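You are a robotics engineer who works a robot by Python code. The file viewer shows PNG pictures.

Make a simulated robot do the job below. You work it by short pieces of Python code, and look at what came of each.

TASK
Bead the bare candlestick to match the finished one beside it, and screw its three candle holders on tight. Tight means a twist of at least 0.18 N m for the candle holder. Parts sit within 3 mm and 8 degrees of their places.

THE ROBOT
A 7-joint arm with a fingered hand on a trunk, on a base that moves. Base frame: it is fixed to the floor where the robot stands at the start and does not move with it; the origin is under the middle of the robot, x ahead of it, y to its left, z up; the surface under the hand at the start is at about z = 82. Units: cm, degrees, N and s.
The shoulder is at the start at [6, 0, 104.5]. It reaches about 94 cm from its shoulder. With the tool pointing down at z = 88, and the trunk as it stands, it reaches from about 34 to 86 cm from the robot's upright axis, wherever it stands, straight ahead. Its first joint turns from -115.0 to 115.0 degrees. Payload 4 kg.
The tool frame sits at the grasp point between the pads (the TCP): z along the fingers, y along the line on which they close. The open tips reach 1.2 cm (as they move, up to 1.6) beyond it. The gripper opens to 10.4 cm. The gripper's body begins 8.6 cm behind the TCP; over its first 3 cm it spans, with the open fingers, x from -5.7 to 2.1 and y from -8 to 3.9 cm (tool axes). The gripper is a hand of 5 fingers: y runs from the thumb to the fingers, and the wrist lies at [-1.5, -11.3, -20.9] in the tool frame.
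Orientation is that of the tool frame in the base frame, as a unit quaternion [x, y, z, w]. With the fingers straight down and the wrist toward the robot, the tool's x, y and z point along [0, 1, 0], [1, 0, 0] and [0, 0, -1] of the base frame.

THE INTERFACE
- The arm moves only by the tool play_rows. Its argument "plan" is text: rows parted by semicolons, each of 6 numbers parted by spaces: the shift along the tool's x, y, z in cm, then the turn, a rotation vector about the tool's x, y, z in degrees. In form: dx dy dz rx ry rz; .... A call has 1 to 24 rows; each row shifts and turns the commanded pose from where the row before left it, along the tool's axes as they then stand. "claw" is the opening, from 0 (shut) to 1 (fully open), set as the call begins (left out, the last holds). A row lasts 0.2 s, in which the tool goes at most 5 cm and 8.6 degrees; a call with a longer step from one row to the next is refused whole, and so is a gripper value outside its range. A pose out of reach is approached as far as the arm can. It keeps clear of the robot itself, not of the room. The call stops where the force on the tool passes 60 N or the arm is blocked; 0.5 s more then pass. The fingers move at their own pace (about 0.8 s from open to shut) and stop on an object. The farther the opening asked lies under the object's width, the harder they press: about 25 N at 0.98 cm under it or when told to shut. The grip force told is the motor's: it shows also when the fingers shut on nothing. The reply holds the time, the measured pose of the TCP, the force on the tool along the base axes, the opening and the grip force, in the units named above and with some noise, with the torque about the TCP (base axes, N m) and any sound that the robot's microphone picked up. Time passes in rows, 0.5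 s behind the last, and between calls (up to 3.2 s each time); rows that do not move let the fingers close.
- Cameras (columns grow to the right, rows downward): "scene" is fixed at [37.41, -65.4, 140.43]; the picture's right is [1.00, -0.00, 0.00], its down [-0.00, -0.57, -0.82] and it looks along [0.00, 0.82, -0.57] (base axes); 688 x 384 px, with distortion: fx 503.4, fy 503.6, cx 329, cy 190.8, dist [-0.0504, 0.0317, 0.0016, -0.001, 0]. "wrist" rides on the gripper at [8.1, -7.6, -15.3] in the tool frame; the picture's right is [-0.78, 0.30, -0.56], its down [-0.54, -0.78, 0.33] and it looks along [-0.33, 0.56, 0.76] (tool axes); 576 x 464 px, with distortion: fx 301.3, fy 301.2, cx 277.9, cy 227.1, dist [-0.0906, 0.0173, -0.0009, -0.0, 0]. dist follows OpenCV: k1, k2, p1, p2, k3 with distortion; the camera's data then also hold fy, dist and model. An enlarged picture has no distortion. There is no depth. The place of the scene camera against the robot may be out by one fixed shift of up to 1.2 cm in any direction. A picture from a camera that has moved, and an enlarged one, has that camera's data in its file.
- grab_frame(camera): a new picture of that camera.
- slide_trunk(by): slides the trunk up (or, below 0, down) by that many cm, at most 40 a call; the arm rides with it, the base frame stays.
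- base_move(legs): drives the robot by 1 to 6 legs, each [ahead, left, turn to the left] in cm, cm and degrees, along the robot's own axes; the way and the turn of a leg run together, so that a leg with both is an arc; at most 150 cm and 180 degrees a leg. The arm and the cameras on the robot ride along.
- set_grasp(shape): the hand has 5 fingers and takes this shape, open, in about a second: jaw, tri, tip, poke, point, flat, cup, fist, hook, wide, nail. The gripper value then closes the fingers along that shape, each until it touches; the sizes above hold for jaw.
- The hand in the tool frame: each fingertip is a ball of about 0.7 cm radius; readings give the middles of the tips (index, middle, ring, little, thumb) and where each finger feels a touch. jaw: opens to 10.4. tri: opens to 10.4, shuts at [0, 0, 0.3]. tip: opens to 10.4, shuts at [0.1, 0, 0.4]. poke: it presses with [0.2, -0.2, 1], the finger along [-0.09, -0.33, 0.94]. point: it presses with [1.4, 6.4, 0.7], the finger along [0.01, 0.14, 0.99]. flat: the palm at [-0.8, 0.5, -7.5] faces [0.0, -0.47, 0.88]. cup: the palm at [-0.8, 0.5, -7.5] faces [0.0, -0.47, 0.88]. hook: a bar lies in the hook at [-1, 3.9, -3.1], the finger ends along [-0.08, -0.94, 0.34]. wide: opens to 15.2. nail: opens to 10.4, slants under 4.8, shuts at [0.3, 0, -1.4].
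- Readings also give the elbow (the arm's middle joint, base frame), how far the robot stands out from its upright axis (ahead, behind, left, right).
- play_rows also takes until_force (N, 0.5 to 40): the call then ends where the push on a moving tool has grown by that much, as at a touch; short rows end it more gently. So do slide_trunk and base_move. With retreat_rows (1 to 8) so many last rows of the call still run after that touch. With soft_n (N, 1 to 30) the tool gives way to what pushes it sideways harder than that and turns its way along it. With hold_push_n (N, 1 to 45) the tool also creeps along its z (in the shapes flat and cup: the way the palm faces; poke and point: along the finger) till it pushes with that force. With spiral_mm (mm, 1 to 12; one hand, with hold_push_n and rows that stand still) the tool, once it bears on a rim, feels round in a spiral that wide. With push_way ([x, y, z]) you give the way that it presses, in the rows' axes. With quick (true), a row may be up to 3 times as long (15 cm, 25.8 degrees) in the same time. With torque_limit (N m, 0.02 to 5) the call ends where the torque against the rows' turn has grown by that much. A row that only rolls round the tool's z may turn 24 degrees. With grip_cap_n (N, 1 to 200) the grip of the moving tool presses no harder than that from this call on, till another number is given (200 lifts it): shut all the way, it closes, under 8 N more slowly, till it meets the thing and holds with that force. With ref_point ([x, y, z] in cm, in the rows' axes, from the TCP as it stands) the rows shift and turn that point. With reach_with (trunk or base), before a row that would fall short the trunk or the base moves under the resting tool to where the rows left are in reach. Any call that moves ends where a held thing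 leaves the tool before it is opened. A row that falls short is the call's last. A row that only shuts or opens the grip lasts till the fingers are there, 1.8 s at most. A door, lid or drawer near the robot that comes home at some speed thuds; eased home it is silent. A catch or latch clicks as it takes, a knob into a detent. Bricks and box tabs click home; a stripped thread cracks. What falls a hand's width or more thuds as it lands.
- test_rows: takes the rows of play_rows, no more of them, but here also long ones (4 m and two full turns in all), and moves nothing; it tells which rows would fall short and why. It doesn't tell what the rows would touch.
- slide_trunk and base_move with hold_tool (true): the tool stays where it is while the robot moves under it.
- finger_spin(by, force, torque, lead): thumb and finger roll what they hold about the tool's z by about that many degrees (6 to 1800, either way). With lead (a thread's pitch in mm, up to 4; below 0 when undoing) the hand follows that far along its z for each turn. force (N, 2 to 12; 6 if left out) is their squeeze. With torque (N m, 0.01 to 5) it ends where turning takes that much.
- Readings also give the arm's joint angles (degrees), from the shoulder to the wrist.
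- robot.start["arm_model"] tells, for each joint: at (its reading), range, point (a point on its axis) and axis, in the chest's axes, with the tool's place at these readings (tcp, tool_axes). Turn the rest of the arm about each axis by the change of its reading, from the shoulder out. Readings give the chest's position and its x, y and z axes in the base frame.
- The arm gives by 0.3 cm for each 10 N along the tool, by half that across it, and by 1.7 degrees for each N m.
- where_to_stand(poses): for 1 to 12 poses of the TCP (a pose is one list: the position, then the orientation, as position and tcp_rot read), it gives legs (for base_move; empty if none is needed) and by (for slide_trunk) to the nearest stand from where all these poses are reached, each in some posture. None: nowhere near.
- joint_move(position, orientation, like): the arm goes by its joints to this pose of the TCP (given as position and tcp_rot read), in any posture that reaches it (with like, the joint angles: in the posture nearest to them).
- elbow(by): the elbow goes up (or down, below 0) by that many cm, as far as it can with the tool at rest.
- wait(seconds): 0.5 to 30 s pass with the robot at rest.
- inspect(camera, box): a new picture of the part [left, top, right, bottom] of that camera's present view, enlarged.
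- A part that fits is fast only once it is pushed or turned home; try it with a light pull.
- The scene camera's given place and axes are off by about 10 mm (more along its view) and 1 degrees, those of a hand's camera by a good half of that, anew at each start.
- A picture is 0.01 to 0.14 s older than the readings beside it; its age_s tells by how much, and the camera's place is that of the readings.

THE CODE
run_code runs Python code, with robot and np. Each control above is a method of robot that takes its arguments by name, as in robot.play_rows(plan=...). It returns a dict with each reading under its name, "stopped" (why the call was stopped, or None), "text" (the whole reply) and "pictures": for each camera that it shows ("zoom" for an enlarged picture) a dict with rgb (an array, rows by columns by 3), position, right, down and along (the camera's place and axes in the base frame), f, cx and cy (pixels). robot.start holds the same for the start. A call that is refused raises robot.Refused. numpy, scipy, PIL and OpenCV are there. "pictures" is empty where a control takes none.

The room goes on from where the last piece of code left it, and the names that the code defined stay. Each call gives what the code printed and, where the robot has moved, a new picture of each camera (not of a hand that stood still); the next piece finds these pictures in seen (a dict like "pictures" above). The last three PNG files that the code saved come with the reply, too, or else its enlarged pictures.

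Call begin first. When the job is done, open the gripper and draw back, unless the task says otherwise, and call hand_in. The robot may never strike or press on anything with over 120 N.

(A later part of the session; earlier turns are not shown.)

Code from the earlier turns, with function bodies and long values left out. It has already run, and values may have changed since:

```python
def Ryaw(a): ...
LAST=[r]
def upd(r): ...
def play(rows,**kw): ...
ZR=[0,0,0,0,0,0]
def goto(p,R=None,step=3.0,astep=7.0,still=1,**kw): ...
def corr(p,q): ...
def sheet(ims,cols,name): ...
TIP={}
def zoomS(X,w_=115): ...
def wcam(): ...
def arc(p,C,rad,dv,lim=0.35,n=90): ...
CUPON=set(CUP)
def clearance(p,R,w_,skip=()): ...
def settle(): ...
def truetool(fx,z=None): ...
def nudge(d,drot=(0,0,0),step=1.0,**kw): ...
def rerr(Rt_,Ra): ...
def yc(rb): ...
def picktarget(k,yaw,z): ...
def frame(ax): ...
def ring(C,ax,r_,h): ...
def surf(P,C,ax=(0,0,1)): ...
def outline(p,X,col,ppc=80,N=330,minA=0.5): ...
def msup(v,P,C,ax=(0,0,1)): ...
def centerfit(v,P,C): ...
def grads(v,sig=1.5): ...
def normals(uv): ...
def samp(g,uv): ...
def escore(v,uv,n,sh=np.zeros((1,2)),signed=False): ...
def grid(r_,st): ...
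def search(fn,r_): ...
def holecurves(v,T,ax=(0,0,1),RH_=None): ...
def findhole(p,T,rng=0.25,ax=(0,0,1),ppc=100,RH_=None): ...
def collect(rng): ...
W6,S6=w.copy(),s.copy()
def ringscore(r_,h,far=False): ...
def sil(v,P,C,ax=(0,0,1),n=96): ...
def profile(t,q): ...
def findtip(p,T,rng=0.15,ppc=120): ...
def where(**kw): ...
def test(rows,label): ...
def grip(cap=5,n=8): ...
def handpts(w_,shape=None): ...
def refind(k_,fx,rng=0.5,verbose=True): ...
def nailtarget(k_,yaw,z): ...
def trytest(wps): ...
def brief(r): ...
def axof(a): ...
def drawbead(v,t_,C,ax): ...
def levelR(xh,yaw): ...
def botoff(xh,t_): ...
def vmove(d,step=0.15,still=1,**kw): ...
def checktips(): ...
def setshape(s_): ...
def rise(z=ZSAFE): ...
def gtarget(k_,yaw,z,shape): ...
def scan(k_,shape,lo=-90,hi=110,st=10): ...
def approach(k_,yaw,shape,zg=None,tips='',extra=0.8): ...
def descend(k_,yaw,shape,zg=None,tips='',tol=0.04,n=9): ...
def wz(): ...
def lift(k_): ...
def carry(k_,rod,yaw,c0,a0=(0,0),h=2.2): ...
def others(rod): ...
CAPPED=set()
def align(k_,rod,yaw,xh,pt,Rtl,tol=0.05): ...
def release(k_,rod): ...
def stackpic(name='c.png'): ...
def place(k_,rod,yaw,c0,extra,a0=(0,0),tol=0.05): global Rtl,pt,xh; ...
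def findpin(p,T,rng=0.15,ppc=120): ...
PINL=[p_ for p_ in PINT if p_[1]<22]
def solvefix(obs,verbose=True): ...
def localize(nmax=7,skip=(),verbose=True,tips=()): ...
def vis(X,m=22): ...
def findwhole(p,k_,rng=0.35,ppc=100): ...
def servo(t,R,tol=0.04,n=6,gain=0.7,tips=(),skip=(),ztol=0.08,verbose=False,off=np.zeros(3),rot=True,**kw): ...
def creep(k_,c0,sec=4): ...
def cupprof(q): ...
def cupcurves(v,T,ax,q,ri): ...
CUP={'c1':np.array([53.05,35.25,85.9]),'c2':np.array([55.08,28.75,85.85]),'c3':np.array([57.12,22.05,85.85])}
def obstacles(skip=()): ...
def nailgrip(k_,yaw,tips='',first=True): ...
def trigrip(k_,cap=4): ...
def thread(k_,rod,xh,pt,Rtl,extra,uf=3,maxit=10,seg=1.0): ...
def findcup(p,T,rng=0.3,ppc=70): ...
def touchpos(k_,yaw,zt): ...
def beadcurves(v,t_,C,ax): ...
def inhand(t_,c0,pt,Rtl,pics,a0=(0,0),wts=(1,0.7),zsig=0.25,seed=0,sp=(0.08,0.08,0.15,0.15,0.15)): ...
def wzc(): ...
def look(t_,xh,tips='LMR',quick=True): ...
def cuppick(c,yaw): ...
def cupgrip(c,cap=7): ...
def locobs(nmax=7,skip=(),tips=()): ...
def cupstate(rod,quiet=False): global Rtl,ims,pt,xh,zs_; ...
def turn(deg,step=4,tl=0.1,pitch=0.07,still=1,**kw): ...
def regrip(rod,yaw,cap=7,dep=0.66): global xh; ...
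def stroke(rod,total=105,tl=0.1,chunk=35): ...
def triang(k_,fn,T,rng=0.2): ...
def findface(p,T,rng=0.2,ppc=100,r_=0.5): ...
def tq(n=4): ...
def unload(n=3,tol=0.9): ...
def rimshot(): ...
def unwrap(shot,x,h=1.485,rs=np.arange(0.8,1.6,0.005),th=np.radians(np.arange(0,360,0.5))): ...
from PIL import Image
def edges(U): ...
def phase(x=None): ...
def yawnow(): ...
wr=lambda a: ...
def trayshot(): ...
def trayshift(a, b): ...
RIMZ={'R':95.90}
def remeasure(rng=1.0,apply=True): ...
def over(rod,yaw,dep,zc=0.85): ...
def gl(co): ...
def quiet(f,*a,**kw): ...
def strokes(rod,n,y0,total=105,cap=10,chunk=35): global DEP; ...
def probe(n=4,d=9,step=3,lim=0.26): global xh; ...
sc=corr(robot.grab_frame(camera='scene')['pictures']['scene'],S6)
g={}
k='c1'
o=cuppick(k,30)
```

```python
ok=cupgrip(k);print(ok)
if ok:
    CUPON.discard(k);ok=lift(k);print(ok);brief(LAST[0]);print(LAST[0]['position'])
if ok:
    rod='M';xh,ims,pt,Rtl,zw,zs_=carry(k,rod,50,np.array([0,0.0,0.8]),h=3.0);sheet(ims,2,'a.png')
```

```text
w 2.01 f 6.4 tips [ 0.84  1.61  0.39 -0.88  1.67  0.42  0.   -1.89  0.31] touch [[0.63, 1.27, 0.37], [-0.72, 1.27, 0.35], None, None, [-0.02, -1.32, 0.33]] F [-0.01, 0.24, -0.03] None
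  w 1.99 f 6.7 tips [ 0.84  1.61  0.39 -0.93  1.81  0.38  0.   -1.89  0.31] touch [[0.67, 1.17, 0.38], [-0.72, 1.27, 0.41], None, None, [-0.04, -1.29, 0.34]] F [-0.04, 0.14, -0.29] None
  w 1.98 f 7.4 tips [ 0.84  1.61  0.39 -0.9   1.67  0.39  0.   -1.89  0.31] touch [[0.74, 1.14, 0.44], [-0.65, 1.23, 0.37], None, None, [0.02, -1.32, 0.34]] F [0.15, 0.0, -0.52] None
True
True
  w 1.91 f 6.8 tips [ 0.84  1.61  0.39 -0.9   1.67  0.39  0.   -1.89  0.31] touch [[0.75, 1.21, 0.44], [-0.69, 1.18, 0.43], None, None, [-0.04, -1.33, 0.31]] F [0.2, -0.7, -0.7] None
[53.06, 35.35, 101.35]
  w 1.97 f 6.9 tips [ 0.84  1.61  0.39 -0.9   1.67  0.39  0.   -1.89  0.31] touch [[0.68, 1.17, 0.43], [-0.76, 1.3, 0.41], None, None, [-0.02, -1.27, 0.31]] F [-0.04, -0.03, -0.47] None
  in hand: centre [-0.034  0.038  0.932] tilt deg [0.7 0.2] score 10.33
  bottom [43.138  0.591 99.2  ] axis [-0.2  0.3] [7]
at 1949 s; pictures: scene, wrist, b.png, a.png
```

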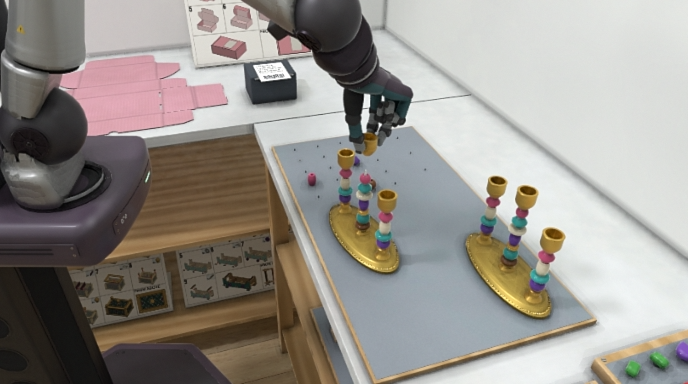

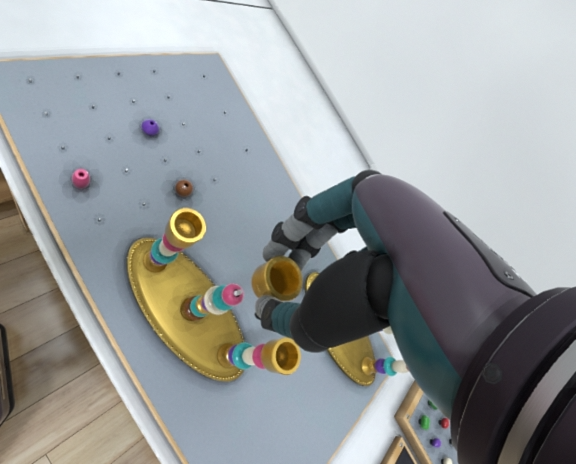

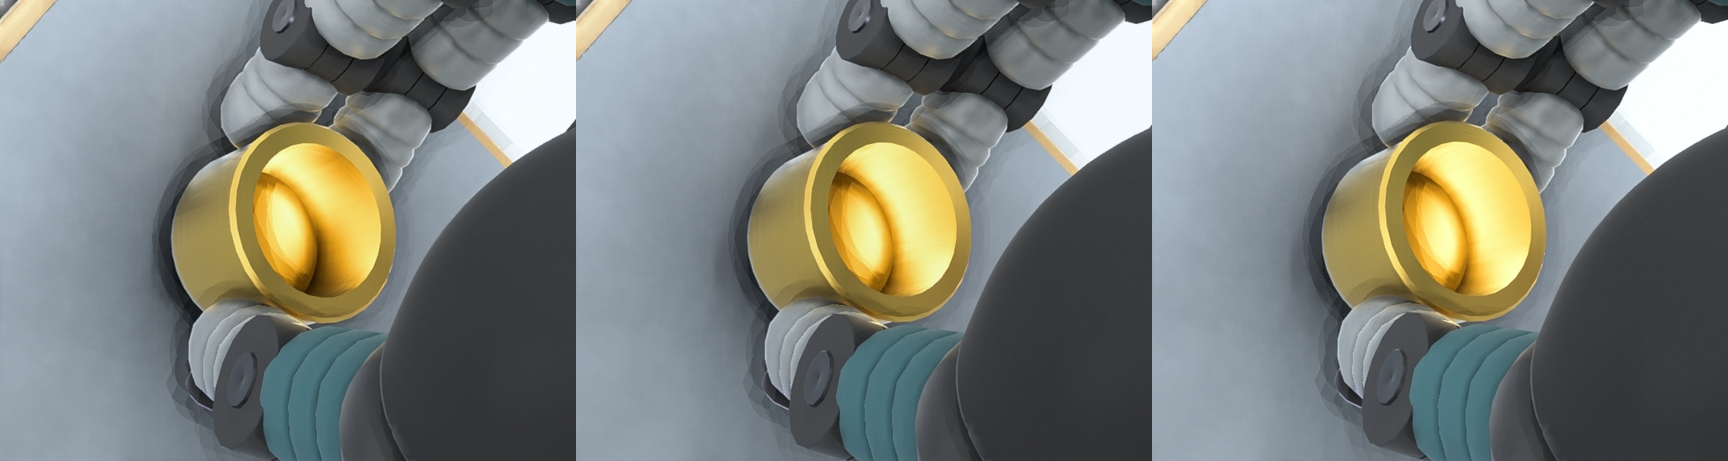

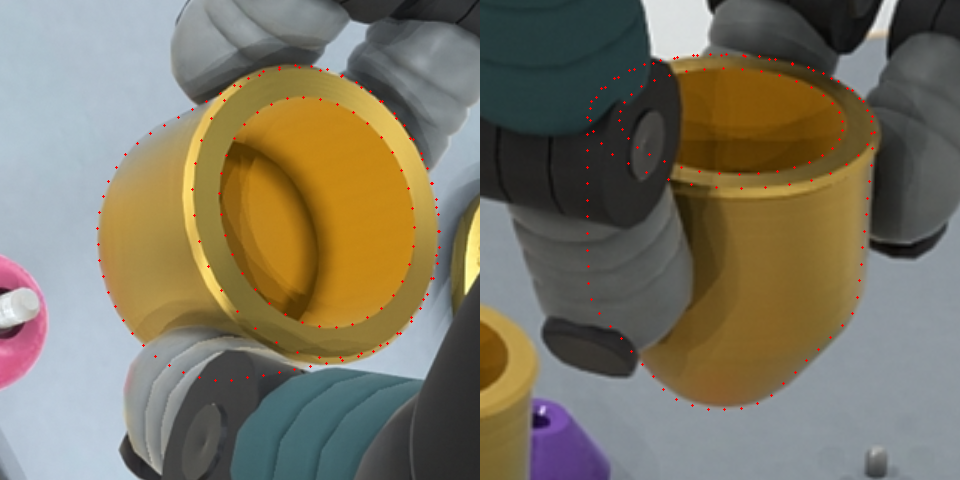

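```python
remeasure(0.3)
yaw=50;Rl=levelR(xh,yaw);goto(TIP[rod]+[0,0,1.6]-Rl@botoff(xh,'cup'),Rl,step=0.7,astep=3);cupstate(rod);checktips()
xh,pt,Rtl=align(k,rod,yaw,xh,pt,Rtl,0.04);cupstate(rod);sheet(ims,2,'a.png')
```

```text
fix [-0.089 -0.074  0.035] [-0.002  0.047 -0.016] xpink:0.011 xbrown:0.007 xpurple:0.008 pin4:0.013 pin5:0.007 pin1:0.003 pin0:0.007
   L [40.262  6.727 95.91 ] moved [0.013 0.016] total [-1.332  0.305] 4.95 1.67
   M [43.057  0.74  96.343] moved [0.028 0.022] total [-0.465  0.637] 3.2 1.59
   R [45.841 -5.252 95.9  ] moved [0.027 0.026] total [0.388 0.968] 4.17 1.55
   rot 8.00 resid [-0.002 -0.002  0.005  0.001 -0.003  0.001]
  in hand: centre [-0.052  0.056  0.971] tilt deg [0.7 0.2] score 10.81
  bottom [43.076  0.686 97.993] axis [-0.2  0.4] [7]
  depth -1.650 off [ 0.023 -0.052] F [-0.03, 0.21, -0.87] T [0.0, -0.01, 0.0] grip 7.8 yaw 50
  tip L [-0.088  0.106  0.   ] 1.6 0.98
  tip M [-0.002 -0.005  0.   ] 3.22 1.62
  tip R [0.311 0.128 0.   ] 1.44 0.85
  fix [-0.023 -0.051 -0.014] [-0.006 -0.004  0.012] xpink:0.012 xbrown:0.007 xpurple:0.009 pin4:0.013 pin5:0.007 pin1:0.006 pin0:0.007
  err [-0.094 -0.057 -0.106] [ 0.37  0.21 -0.37] F [ 0.05 -0.17 -0.43] n 7
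  err [ 0.004 -0.008 -0.122] [ 0.36  0.22 -0.38] F [ 0.27  0.14 -0.49] n 7
  in hand: centre [-0.046  0.052  0.964] tilt deg [0.6 0.2] score 10.82
  bottom [43.044  0.751 96.776] axis [-0.1  0.3] [7]
  depth -0.432 off [-0.009  0.012] F [0.17, 0.2, -0.65] T [0.03, 0.02, -0.02] grip 7.1 yaw 50
at 1954 s; pictures: scene, wrist, a.png
```

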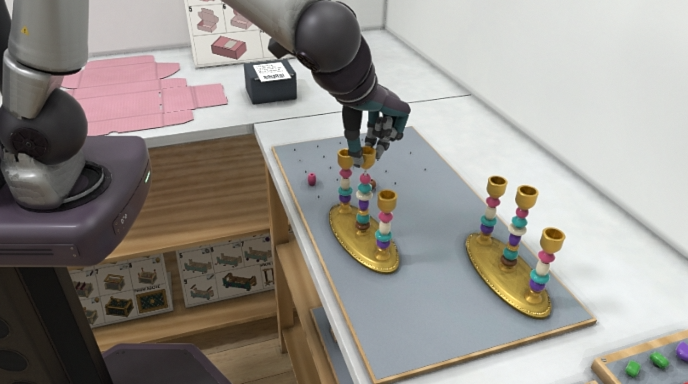

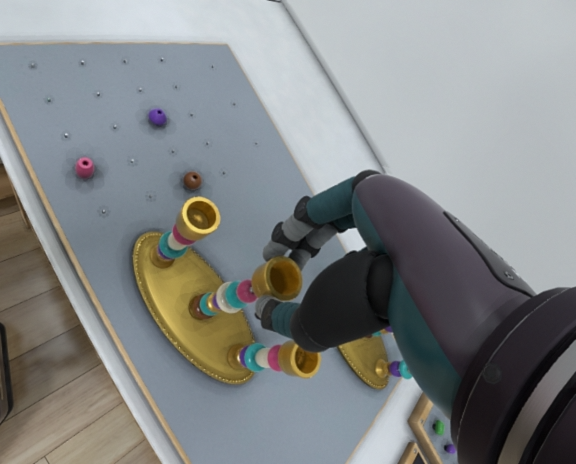

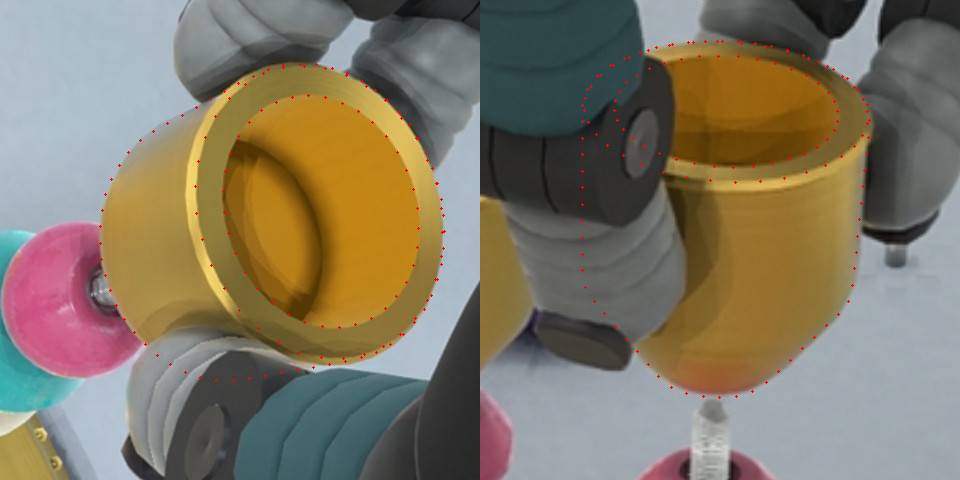

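```python
r=vmove([0.0,0.0,-1.15],step=0.08,until_force=2.5);brief(r);cupstate(rod);sheet(ims,2,'a.png')
```

```text
STOPPED: stopped in row 15: the force on the tool changed by as much as was asked; the commanded pose now lies on the row's line, as far along as the tool got
  w 1.76 f 6.8 tips [ 0.88  1.42  0.34 -0.99  1.52  0.44  0.03 -1.53  0.32] touch [[0.81, 1.24, 0.38], [-0.61, 1.29, 0.79], None, None, [-0.07, -1.25, 0.19]] F [0.6, 1.9, -0.4] stopped in row 15: the force on the tool changed by as much as was asked; the commanded pose now lies on the row's line, as far along as the tool got
  in hand: centre [-0.035  0.039  1.004] tilt deg [0.1 0.1] score 10.80
  bottom [43.037  0.731 95.695] axis [ 0.1 -0.1] [7]
  depth 0.648 off [-0.016 -0.008] F [-0.67, 1.07, -0.48] T [0.01, 0.0, -0.05] grip 7.3 yaw 50
at 1958 s; pictures: scene, wrist, a.png
```

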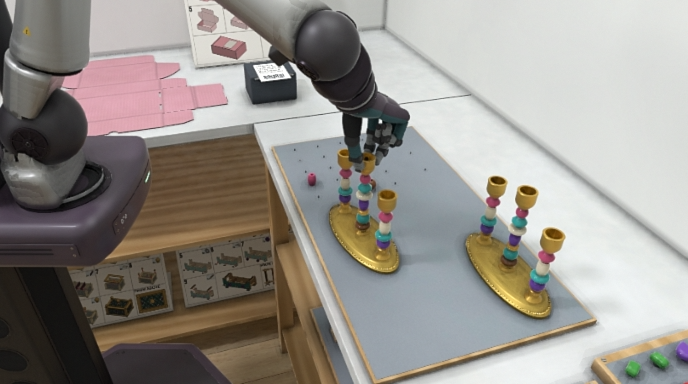

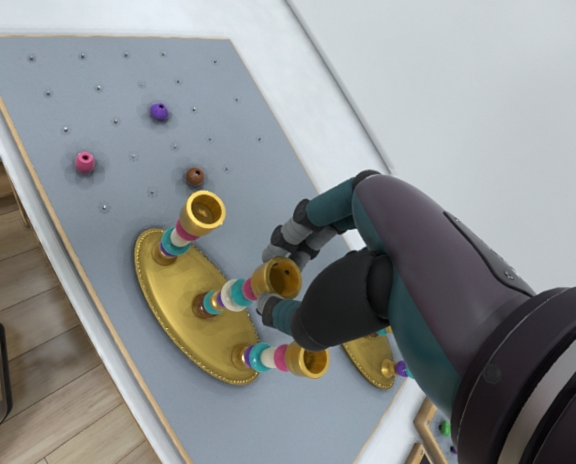

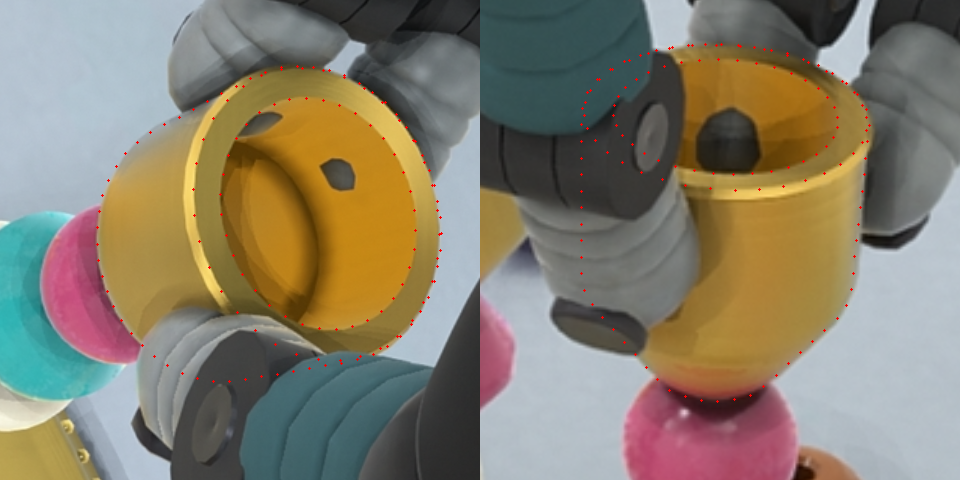

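```python
r=upd(robot.wait(seconds=1.0));brief(r)
done=stroke(rod,75,tl=0.1,chunk=25);brief(LAST[0]);print(done);sheet(ims,2,'a.png')
```

```text
w 1.75 f 6.7 tips [ 0.88  1.42  0.34 -0.99  1.52  0.44  0.03 -1.53  0.32] touch [[0.87, 1.19, 0.43], [-0.65, 1.27, 0.74], None, None, [-0.03, -1.27, 0.21]] F [-0.39, -0.54, -0.87] None
  turn 25 -> None T [-0.01, -0.04, 0.06] F [2.5, -2.4, -1.4] []
  in hand: centre [-0.093  0.043  1.002] tilt deg [0.4 0.3] score 11.77
  bottom [43.013  0.734 95.69 ] axis [ 0.3 -0. ] [7]
  depth 0.653 off [-0.04  -0.005] F [2.16, -3.14, -1.6] T [-0.03, -0.06, 0.01] grip 7.4 yaw 25
  turn 25 -> None T [0.02, 0.01, 0.01] F [-0.9, 0.2, -0.1] []
  in hand: centre [-0.003  0.016  0.99 ] tilt deg [0.2 0.6] score 11.79
  bottom [42.988  0.748 95.668] axis [ 0.6 -0.1] [7]
  depth 0.675 off [-0.064  0.009] F [-0.19, 0.39, -1.03] T [0.01, 0.03, 0.01] grip 7.5 yaw 0
  turn 25 -> None T [0.02, 0.01, 0.04] F [-0.3, 1.4, -1.1] []
  in hand: centre [0.003 0.004 0.987] tilt deg [-0.1  0.4] score 10.70
  bottom [42.995  0.756 95.665] axis [ 0.5 -0.2] [7]
  depth 0.679 off [-0.057  0.017] F [-0.16, 0.95, -0.69] T [0.03, 0.03, 0.02] grip 6.5 yaw -25
  w 1.79 f 6.5 tips [ 0.88  1.42  0.34 -0.81  1.58  0.28  0.05 -1.69  0.29] touch [[0.84, 1.13, 0.31], [-0.42, 1.24, 0.88], None, None, [0.02, -1.44, 0.37]] F [-0.16, 0.95, -0.69] None
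False
at 1969 s; pictures: scene, wrist, a.png
```

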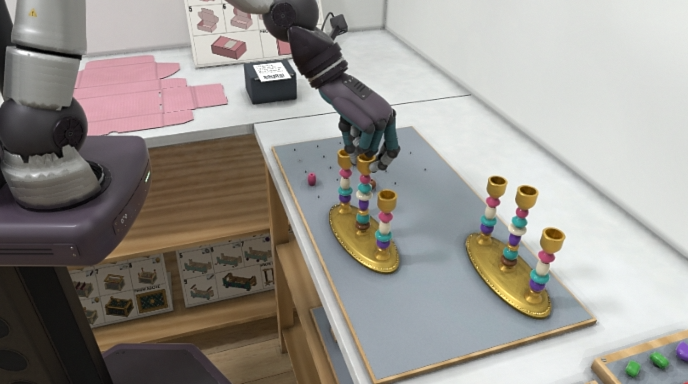

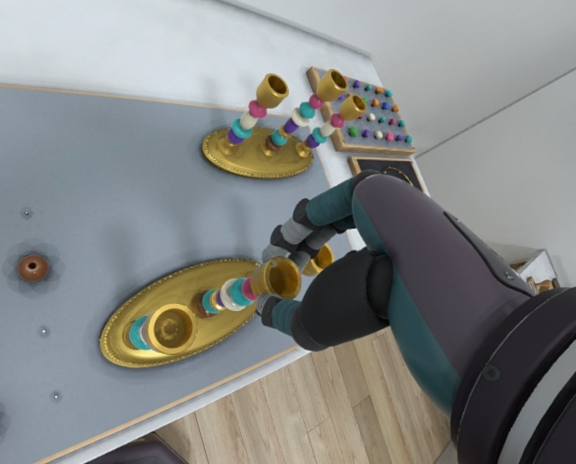

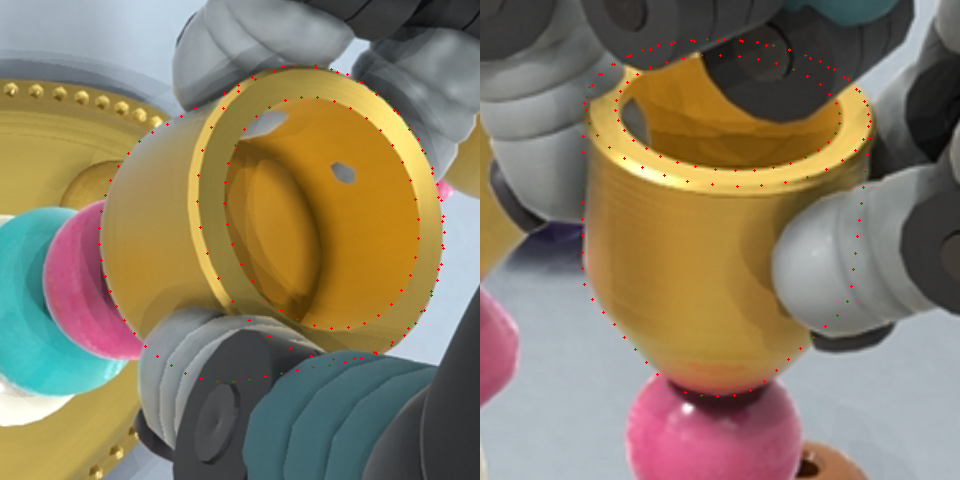

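```python
r=play([ZR]*6,claw=3.7/10.4);brief(r);Image.fromarray(wzc()['rgb']).save('a.png')
```

```text
w 3.58 f 0.0 tips [ 0.75  2.61  0.42 -0.76  2.51  0.45  0.02 -2.73  0.34] touch None F [0.01, 0.38, -0.06] None
at 1971 s; pictures: scene, wrist, a.png
```

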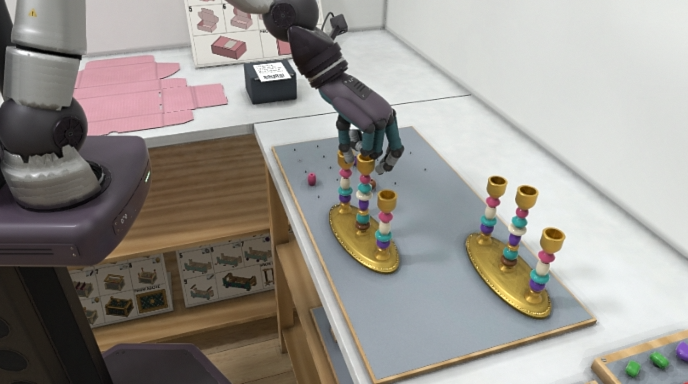

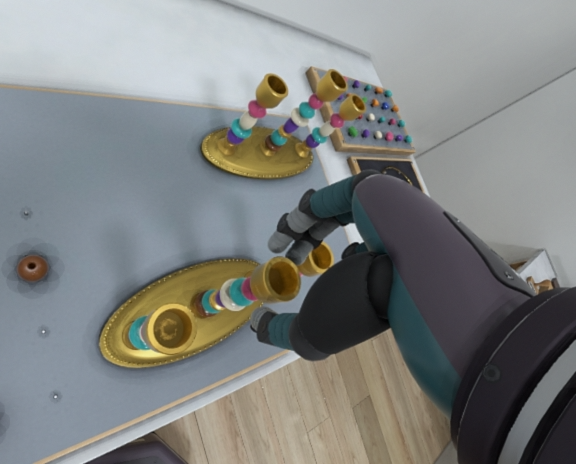

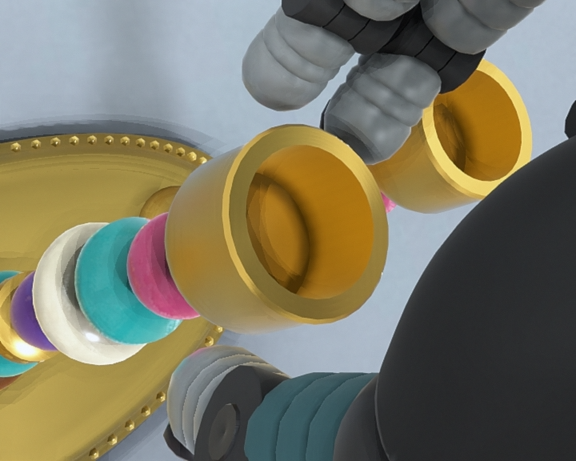

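```python
TIP['M'][0]-=0.025;DEP=0.68
done=strokes(rod,4,80);sheet(ims,2,'a.png')
```

```text
depth 0.654 off [ 0.004 -0.013] F [1.02, -0.09, -0.09] T [0.02, 0.02, 0.0] grip 9.7 yaw 80
  turn 35 -> None T [0.06, -0.02, 0.02] F [2.7, 0.8, 1.2] []
  depth 0.675 off [ 0.01  -0.009] F [2.81, 0.9, 1.2] T [0.03, -0.03, 0.01] grip 10.6 yaw 45
  turn 35 -> None T [-0.02, -0.01, 0.04] F [1.0, -0.7, 0.9] []
  depth 0.694 off [-0.034 -0.001] F [-0.12, 0.1, 0.56] T [-0.05, 0.0, 0.01] grip 10.3 yaw 10
  turn 35 -> None T [0.01, -0.02, 0.04] F [0.1, -1.1, 0.7] []
  depth 0.704 off [-0.033  0.018] F [0.38, -2.05, 0.31] T [-0.01, -0.03, 0.04] grip 9.6 yaw -25
   Tmean [0.01 0.05 0.  ] sd 0.010 F [-0.38 -0.52  0.25] grip 10.1 yaw -25.0
== stroke 0 False [-62.0, 24.8, -66.8, 112.1, 12.2, 24.5, 19.2]
  depth 0.658 off [-0.004 -0.014] F [-0.76, 0.02, 0.21] T [0.02, 0.03, -0.03] grip 10.0 yaw 80
  turn 35 -> None T [0.01, -0.03, 0.05] F [1.9, 1.2, 0.2] []
  depth 0.695 off [ 0.012 -0.005] F [1.19, 1.15, -0.34] T [0.04, -0.04, 0.08] grip 9.6 yaw 45
  turn 35 -> None T [0.01, 0.0, 0.05] F [-0.1, -1.9, 1.2] []
  depth 0.705 off [-0.013 -0.003] F [-0.03, -2.24, 1.67] T [-0.03, -0.04, 0.03] grip 10.2 yaw 10
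  turn 35 -> None T [-0.01, 0.0, 0.01] F [0.6, -0.6, 0.5] []
  depth 0.716 off [-0.041  0.026] F [-0.46, 0.21, 0.03] T [0.02, 0.02, 0.05] grip 9.8 yaw -25
   Tmean [-0.005  0.005  0.035] sd 0.005 F [-0.38 -0.15  0.18] grip 9.8 yaw -25.2
== stroke 1 False [-60.1, 23.3, -64.1, 112.1, 8.5, 24.2, 22.5]
  depth 0.689 off [ 0.008 -0.008] F [-0.8, 2.47, -0.44] T [-0.03, 0.02, 0.02] grip 10.0 yaw 80
  turn 35 -> None T [0.03, 0.01, 0.03] F [0.1, 1.3, 2.0] []
  depth 0.718 off [ 0.008 -0.006] F [-0.27, 0.78, 1.02] T [0.0, 0.02, -0.01] grip 10.2 yaw 45
  turn 35 -> None T [0.0, -0.06, 0.02] F [2.2, 0.1, 0.9] []
  depth 0.739 off [-0.029  0.006] F [1.87, -0.65, 1.96] T [-0.04, -0.02, 0.02] grip 9.9 yaw 10
  turn 35 -> None T [0.03, 0.01, 0.05] F [-1.3, -0.5, 0.9] []
  depth 0.742 off [-0.015  0.012] F [-1.26, 0.39, -0.17] T [0.0, 0.0, 0.02] grip 10.3 yaw -25
   Tmean [ 0.005 -0.005  0.02 ] sd 0.000 F [-0.58  0.12  0.09] grip 9.7 yaw -25.0
== stroke 2 False [-56.2, 20.7, -58.8, 111.8, 1.3, 24.1, 28.4]
  depth 0.714 off [ 0.003 -0.028] F [-0.13, 1.28, 0.0] T [0.03, -0.04, 0.0] grip 6.5 yaw 80
  turn 35 -> None T [0.01, -0.03, 0.0] F [0.1, -0.5, -0.8] []
  depth 0.736 off [ 0.005 -0.01 ] F [0.13, -0.04, 0.08] T [0.02, 0.0, 0.05] grip 7.2 yaw 45
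  turn 35 -> None T [-0.04, 0.0, 0.0] F [-1.1, -1.2, -0.6] []
  depth 0.741 off [-0.008 -0.018] F [-0.66, -0.71, 0.32] T [-0.01, 0.01, 0.02] grip 7.1 yaw 10
  turn 35 -> None T [-0.04, -0.02, 0.02] F [0.7, 0.4, -0.3] []
  depth 0.763 off [-0.016  0.003] F [0.29, -0.91, -0.14] T [-0.03, 0.02, 0.04] grip 6.5 yaw -25
   Tmean [-0.02   0.     0.035] sd 0.025 F [-0.01 -1.08 -0.07] grip 6.4 yaw -24.8
== stroke 3 False [-56.5, 20.6, -59.0, 112.3, 1.2, 23.5, 28.4]
at 2053 s; pictures: scene, wrist, a.png
```

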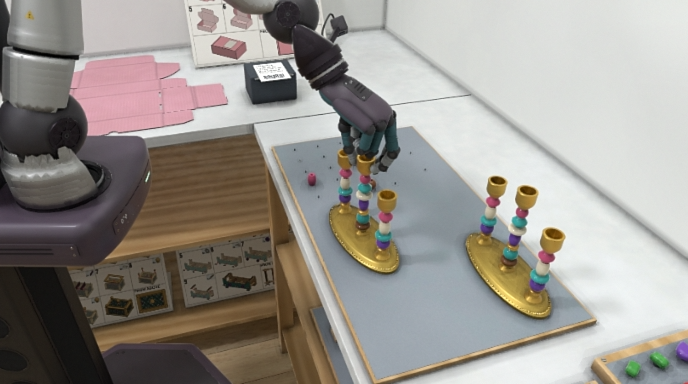

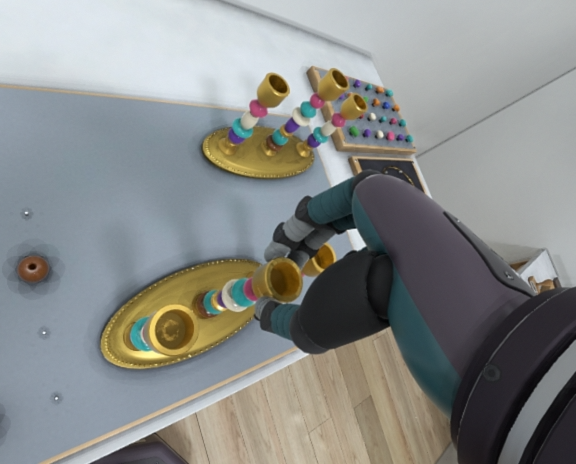

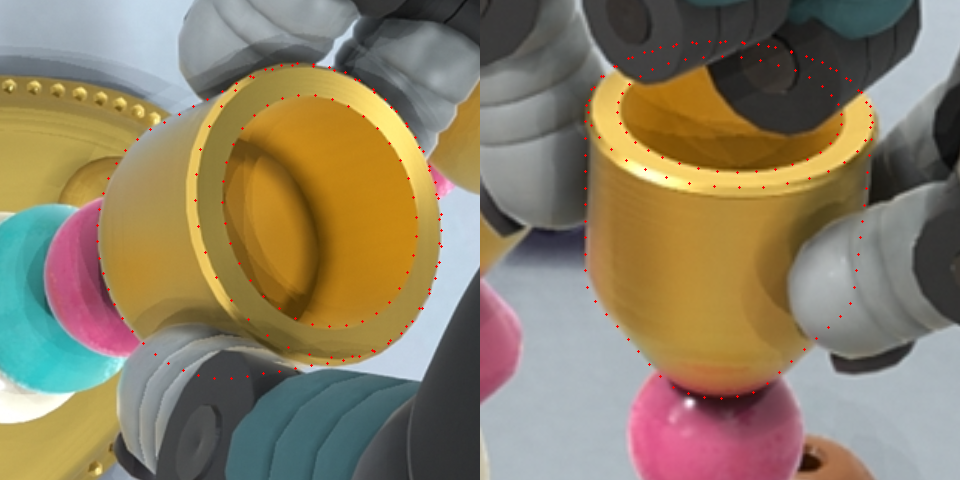

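```python
done=strokes(rod,4,80);sheet(ims,2,'a.png')
```

```text
depth 0.737 off [ 0.007 -0.005] F [0.07, -0.29, 0.18] T [0.01, -0.04, 0.01] grip 9.9 yaw 80
  turn 35 -> None T [-0.03, 0.0, 0.06] F [-1.3, -2.5, -0.5] []
  depth 0.756 off [ 0.022 -0.002] F [-1.58, -1.63, 0.13] T [-0.02, -0.03, 0.05] grip 9.9 yaw 45
  turn 35 -> None T [0.03, -0.01, 0.02] F [-1.3, 1.9, -0.3] []
  depth 0.763 off [-0.008 -0.015] F [-0.36, 2.03, -0.11] T [0.03, 0.0, 0.03] grip 10.2 yaw 10
  turn 35 -> None T [0.0, -0.02, 0.02] F [3.4, 1.0, -0.6] []
  depth 0.777 off [-0.029 -0.004] F [3.29, 0.89, 0.2] T [0.01, 0.0, 0.06] grip 10.5 yaw -25
   Tmean [0.015 0.    0.   ] sd 0.010 F [-0.94  0.08  0.32] grip 10.2 yaw -24.8
== stroke 0 False [-53.1, 18.8, -54.3, 112.1, -5.2, 24.2, 33.6]
  depth 0.744 off [0.012 0.006] F [-0.58, -1.44, -0.08] T [-0.04, 0.01, -0.02] grip 9.6 yaw 80
  turn 35 -> None T [0.02, 0.01, 0.04] F [-1.0, -0.7, -3.3] []
  depth 0.780 off [ 0.012 -0.008] F [-0.28, -0.46, -3.17] T [0.01, -0.02, -0.01] grip 9.7 yaw 45
  turn 35 -> None T [0.0, -0.01, 0.05] F [-1.7, 0.6, 0.8] []
  depth 0.786 off [-0.005 -0.005] F [-1.35, -0.36, 0.63] T [0.03, 0.0, 0.02] grip 10.3 yaw 10
  turn 35 -> None T [0.04, 0.0, 0.06] F [-1.4, 1.7, 0.0] []
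  depth 0.798 off [-0.012  0.008] F [-0.75, 1.49, -0.3] T [0.02, 0.0, 0.02] grip 6.8 yaw -25
   Tmean [-0.02   0.    -0.005] sd 0.025 F [-0.43  0.8   1.08] grip 6.9 yaw -25.0
== stroke 1 False [-51.3, 18.4, -52.0, 112.2, -7.4, 23.8, 35.9]
  depth 0.782 off [ 0.017 -0.   ] F [-0.2, 0.19, -0.03] T [0.02, 0.02, -0.04] grip 7.3 yaw 80
  turn 35 -> None T [0.0, 0.02, 0.04] F [-1.1, -0.6, -0.3] []
  depth 0.798 off [ 0.018 -0.008] F [-0.9, -0.82, -0.3] T [0.03, 0.0, 0.03] grip 7.2 yaw 45
  turn 35 -> None T [-0.01, -0.02, 0.03] F [0.7, -3.3, -0.3] []
  depth 0.803 off [ 0.006 -0.006] F [0.26, -2.63, 0.21] T [-0.04, 0.0, 0.04] grip 10.1 yaw 10
  turn 35 -> None T [0.0, 0.03, 0.0] F [-0.3, -0.4, 0.0] []
  depth 0.821 off [-0.006  0.011] F [-0.08, -0.24, 0.3] T [-0.01, 0.01, 0.06] grip 9.9 yaw -25
   Tmean [-0.03   0.005  0.02 ] sd 0.000 F [-0.05 -0.28 -0.12] grip 9.6 yaw -25.0
== stroke 2 False [-47.4, 17.0, -47.0, 111.8, -12.7, 25.0, 40.2]
  depth 0.790 off [0.023 0.019] F [-0.06, -2.36, 0.03] T [-0.01, -0.04, 0.0] grip 9.9 yaw 80
  turn 35 -> None T [-0.01, 0.02, 0.05] F [-0.8, -2.4, 0.4] []
  depth 0.812 off [ 0.026 -0.004] F [0.09, -1.85, -0.08] T [0.03, 0.02, 0.03] grip 10.6 yaw 45
  turn 35 -> None T [-0.01, -0.03, 0.0] F [-0.5, 0.5, -0.9] []
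  depth 0.836 off [-0.003  0.017] F [-0.74, 0.51, 0.09] T [0.02, 0.01, 0.02] grip 9.8 yaw 10
  turn 35 -> None T [0.04, -0.02, 0.03] F [-1.5, 0.6, -0.8] []
  depth 0.837 off [0.013 0.015] F [-1.24, 0.35, -0.19] T [-0.01, 0.01, 0.03] grip 6.8 yaw -25
   Tmean [0.015 0.035 0.035] sd 0.015 F [-1.1   0.55 -0.04] grip 6.8 yaw -25.2
== stroke 3 False [-44.7, 16.2, -43.5, 111.8, -16.3, 25.5, 43.2]
at 2144 s; pictures: scene, wrist, a.png
```

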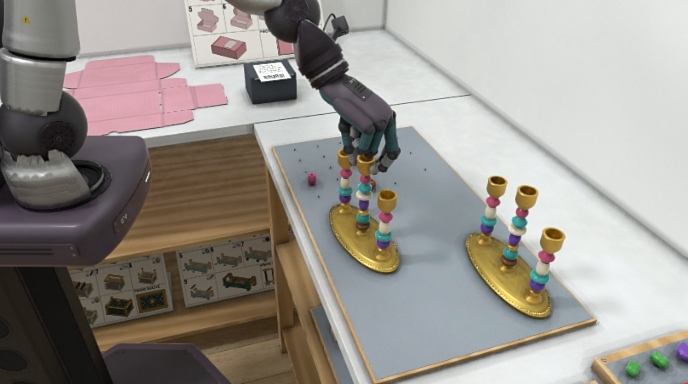

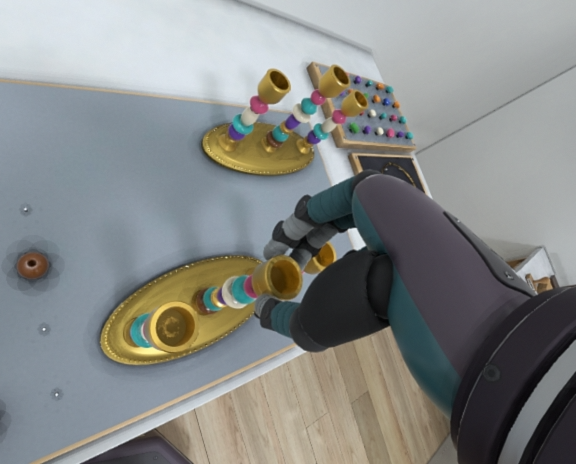

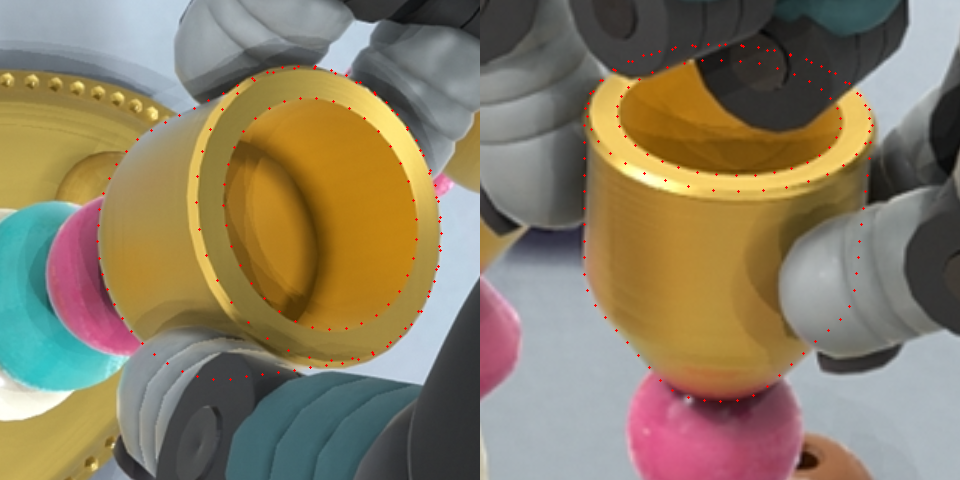

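```python
t0=trayshot();done=strokes(rod,3,80,cap=12);t1=trayshot();sheet([t0,t1],2,'a.png');remeasure(0.4)
```

```text
depth 0.816 off [0.022 0.   ] F [0.21, 0.1, 0.15] T [0.04, 0.01, 0.0] grip 12.0 yaw 80
  turn 35 -> None T [-0.03, 0.0, 0.06] F [0.9, -0.8, -0.2] []
  depth 0.837 off [0.015 0.003] F [1.17, -0.93, -0.24] T [0.02, 0.01, 0.07] grip 12.2 yaw 45
  turn 35 -> None T [0.02, -0.05, 0.04] F [1.4, -1.0, -0.1] []
  depth 0.839 off [0.008 0.003] F [1.04, -1.78, -0.14] T [-0.02, -0.03, 0.02] grip 12.1 yaw 10
  turn 35 -> None T [-0.02, -0.08, 0.06] F [0.6, -1.6, 2.7] []
  depth 0.857 off [-0.006  0.031] F [-0.37, -2.34, 1.87] T [-0.03, -0.03, 0.02] grip 11.7 yaw -25
   Tmean [-0.01  -0.035  0.015] sd 0.015 F [ 0.13 -0.08 -0.02] grip 12.1 yaw -25.2
== stroke 0 False [-46.1, 16.6, -45.2, 112.4, -16.0, 24.1, 43.4]
  depth 0.826 off [ 0.016 -0.021] F [0.54, 1.14, -0.24] T [0.06, 0.0, 0.02] grip 11.7 yaw 80
  turn 35 -> None T [0.05, -0.02, 0.04] F [0.9, 1.8, 0.2] []
  depth 0.854 off [0.021 0.008] F [0.22, 1.41, -0.02] T [0.03, 0.0, 0.0] grip 12.0 yaw 45
  turn 35 -> None T [0.02, -0.06, 0.03] F [3.5, -0.4, -1.2] []
  depth 0.877 off [-0.033  0.02 ] F [3.07, 0.42, 0.0] T [0.01, 0.0, 0.03] grip 12.1 yaw 10
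  turn 35 -> None T [-0.01, -0.02, 0.03] F [0.8, 0.1, 0.8] []
  depth 0.878 off [-0.009  0.022] F [0.35, 0.1, 0.81] T [0.01, -0.02, 0.06] grip 11.8 yaw -25
   Tmean [ 0.025 -0.025  0.02 ] sd 0.010 F [ 0.12  0.57 -0.08] grip 11.7 yaw -24.8
== stroke 1 False [-42.0, 15.9, -40.3, 112.0, -19.6, 25.1, 45.8]
  depth 0.860 off [ 0.012 -0.006] F [-0.54, 1.73, 0.06] T [-0.02, 0.01, 0.02] grip 12.3 yaw 80
  turn 35 -> None T [0.02, 0.02, 0.02] F [-1.1, 2.1, 1.5] []
  depth 0.873 off [ 0.016 -0.003] F [-0.02, 1.59, 1.93] T [0.04, -0.01, 0.02] grip 11.2 yaw 45
  turn 35 -> None T [-0.03, 0.03, 0.04] F [0.7, -1.9, 0.2] []
  depth 0.879 off [ 0.004 -0.007] F [-0.08, -2.16, -0.1] T [-0.01, 0.01, 0.05] grip 12.2 yaw 10
  turn 35 -> None T [-0.04, -0.05, 0.06] F [1.3, -0.1, -0.3] []
  depth 0.892 off [-0.02   0.025] F [1.77, -0.33, 0.26] T [-0.03, -0.06, 0.01] grip 11.8 yaw -25
   Tmean [-0.01  -0.055 -0.045] sd 0.005 F [ 0.87 -0.34  1.5 ] grip 9.1 yaw -24.8
== stroke 2 False [-40.3, 15.1, -38.6, 112.4, -20.1, 24.8, 46.1]
  fix [ 0.05  -0.124 -0.024] [ 0.01  -0.121 -0.016] xbrown:0.007 mL:0.002 mM:0.004 mR:0.005 pin5:0.011 pin4:0.010 pin6:0.002
   L [40.258  6.737 95.91 ] moved [-0.006  0.008] total [-1.337  0.315] 3.86 1.54
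   M [42.625  0.661 96.343] moved [-0.403 -0.078] total [-0.898  0.559] 1.92 1.21
at 2216 s; pictures: scene, wrist, a.png
```

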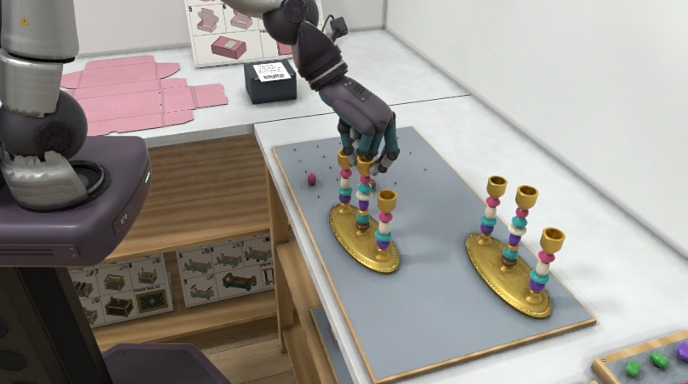

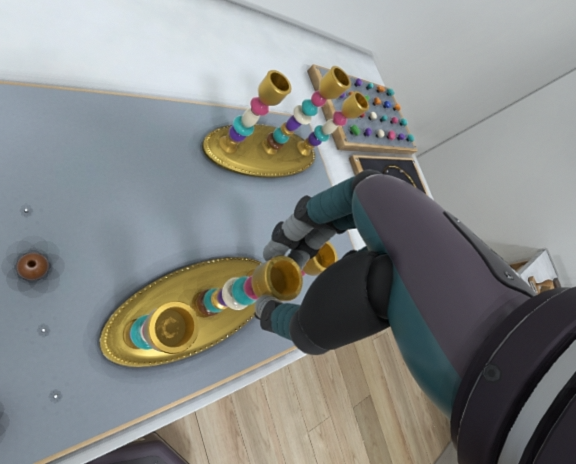

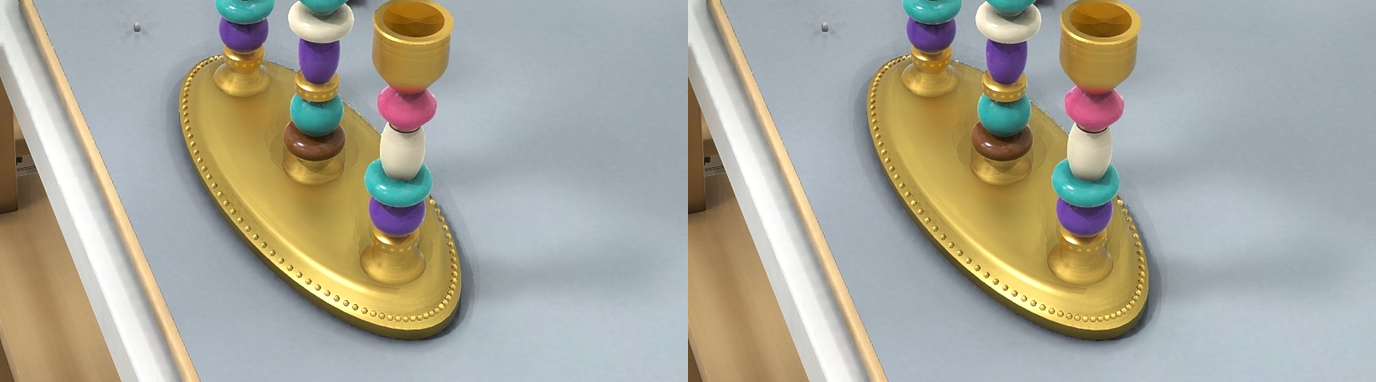

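```python
CAPPED.add('M');RIMZ['M']=98.42
done=strokes(rod,2,80,cap=15);t1=trayshot();sheet([t0,t1],2,'a.png')
```

```text
depth 0.881 off [ 0.007 -0.026] F [0.08, 1.82, -0.27] T [0.02, -0.04, -0.01] grip 12.7 yaw 80
  turn 35 -> None T [0.04, 0.01, 0.05] F [0.5, 0.9, -0.8] []
  depth 0.894 off [ 0.023 -0.008] F [0.2, 2.03, -0.22] T [0.04, -0.01, 0.06] grip 15.0 yaw 45
  turn 35 -> None T [0.01, 0.01, 0.08] F [-0.2, -2.2, 1.8] []
  depth 0.915 off [-0.026  0.007] F [0.33, -1.96, 1.62] T [-0.02, -0.02, 0.04] grip 15.6 yaw 10
  turn 35 -> None T [-0.01, -0.03, 0.11] F [-0.4, -1.5, 0.5] []
  depth 0.908 off [-0.012  0.02 ] F [-0.18, -1.12, 0.02] T [0.01, -0.05, 0.1] grip 14.9 yaw -25
   Tmean [-0.005 -0.02   0.075] sd 0.015 F [-0.03 -0.64 -0.04] grip 15.0 yaw -25.1
== stroke 0 False [-39.9, 15.3, -38.2, 112.1, -20.3, 25.1, 46.5]
  depth 0.903 off [ 0.009 -0.026] F [-0.92, -0.93, 0.09] T [-0.02, 0.01, 0.0] grip 14.8 yaw 80
  turn 35 -> stopped in row 8: the torque grew by the amount asked; the commanded pose is now the measured one T [0.05, 0.01, 0.08] F [-1.0, 1.2, -0.1] []
  depth 0.907 off [ 0.03  -0.001] F [-1.35, 1.47, 0.4] T [0.02, 0.0, 0.05] grip 15.1 yaw 54
   Tmean [ 0.035 -0.02   0.095] sd 0.015 F [-1.43  1.72  0.48] grip 15.0 yaw 53.9
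== stroke 1 True [25.3, 21.8, 15.7, 100.5, 37.8, 48.4, -88.3]
at 2255 s; pictures: scene, wrist, a.png
```

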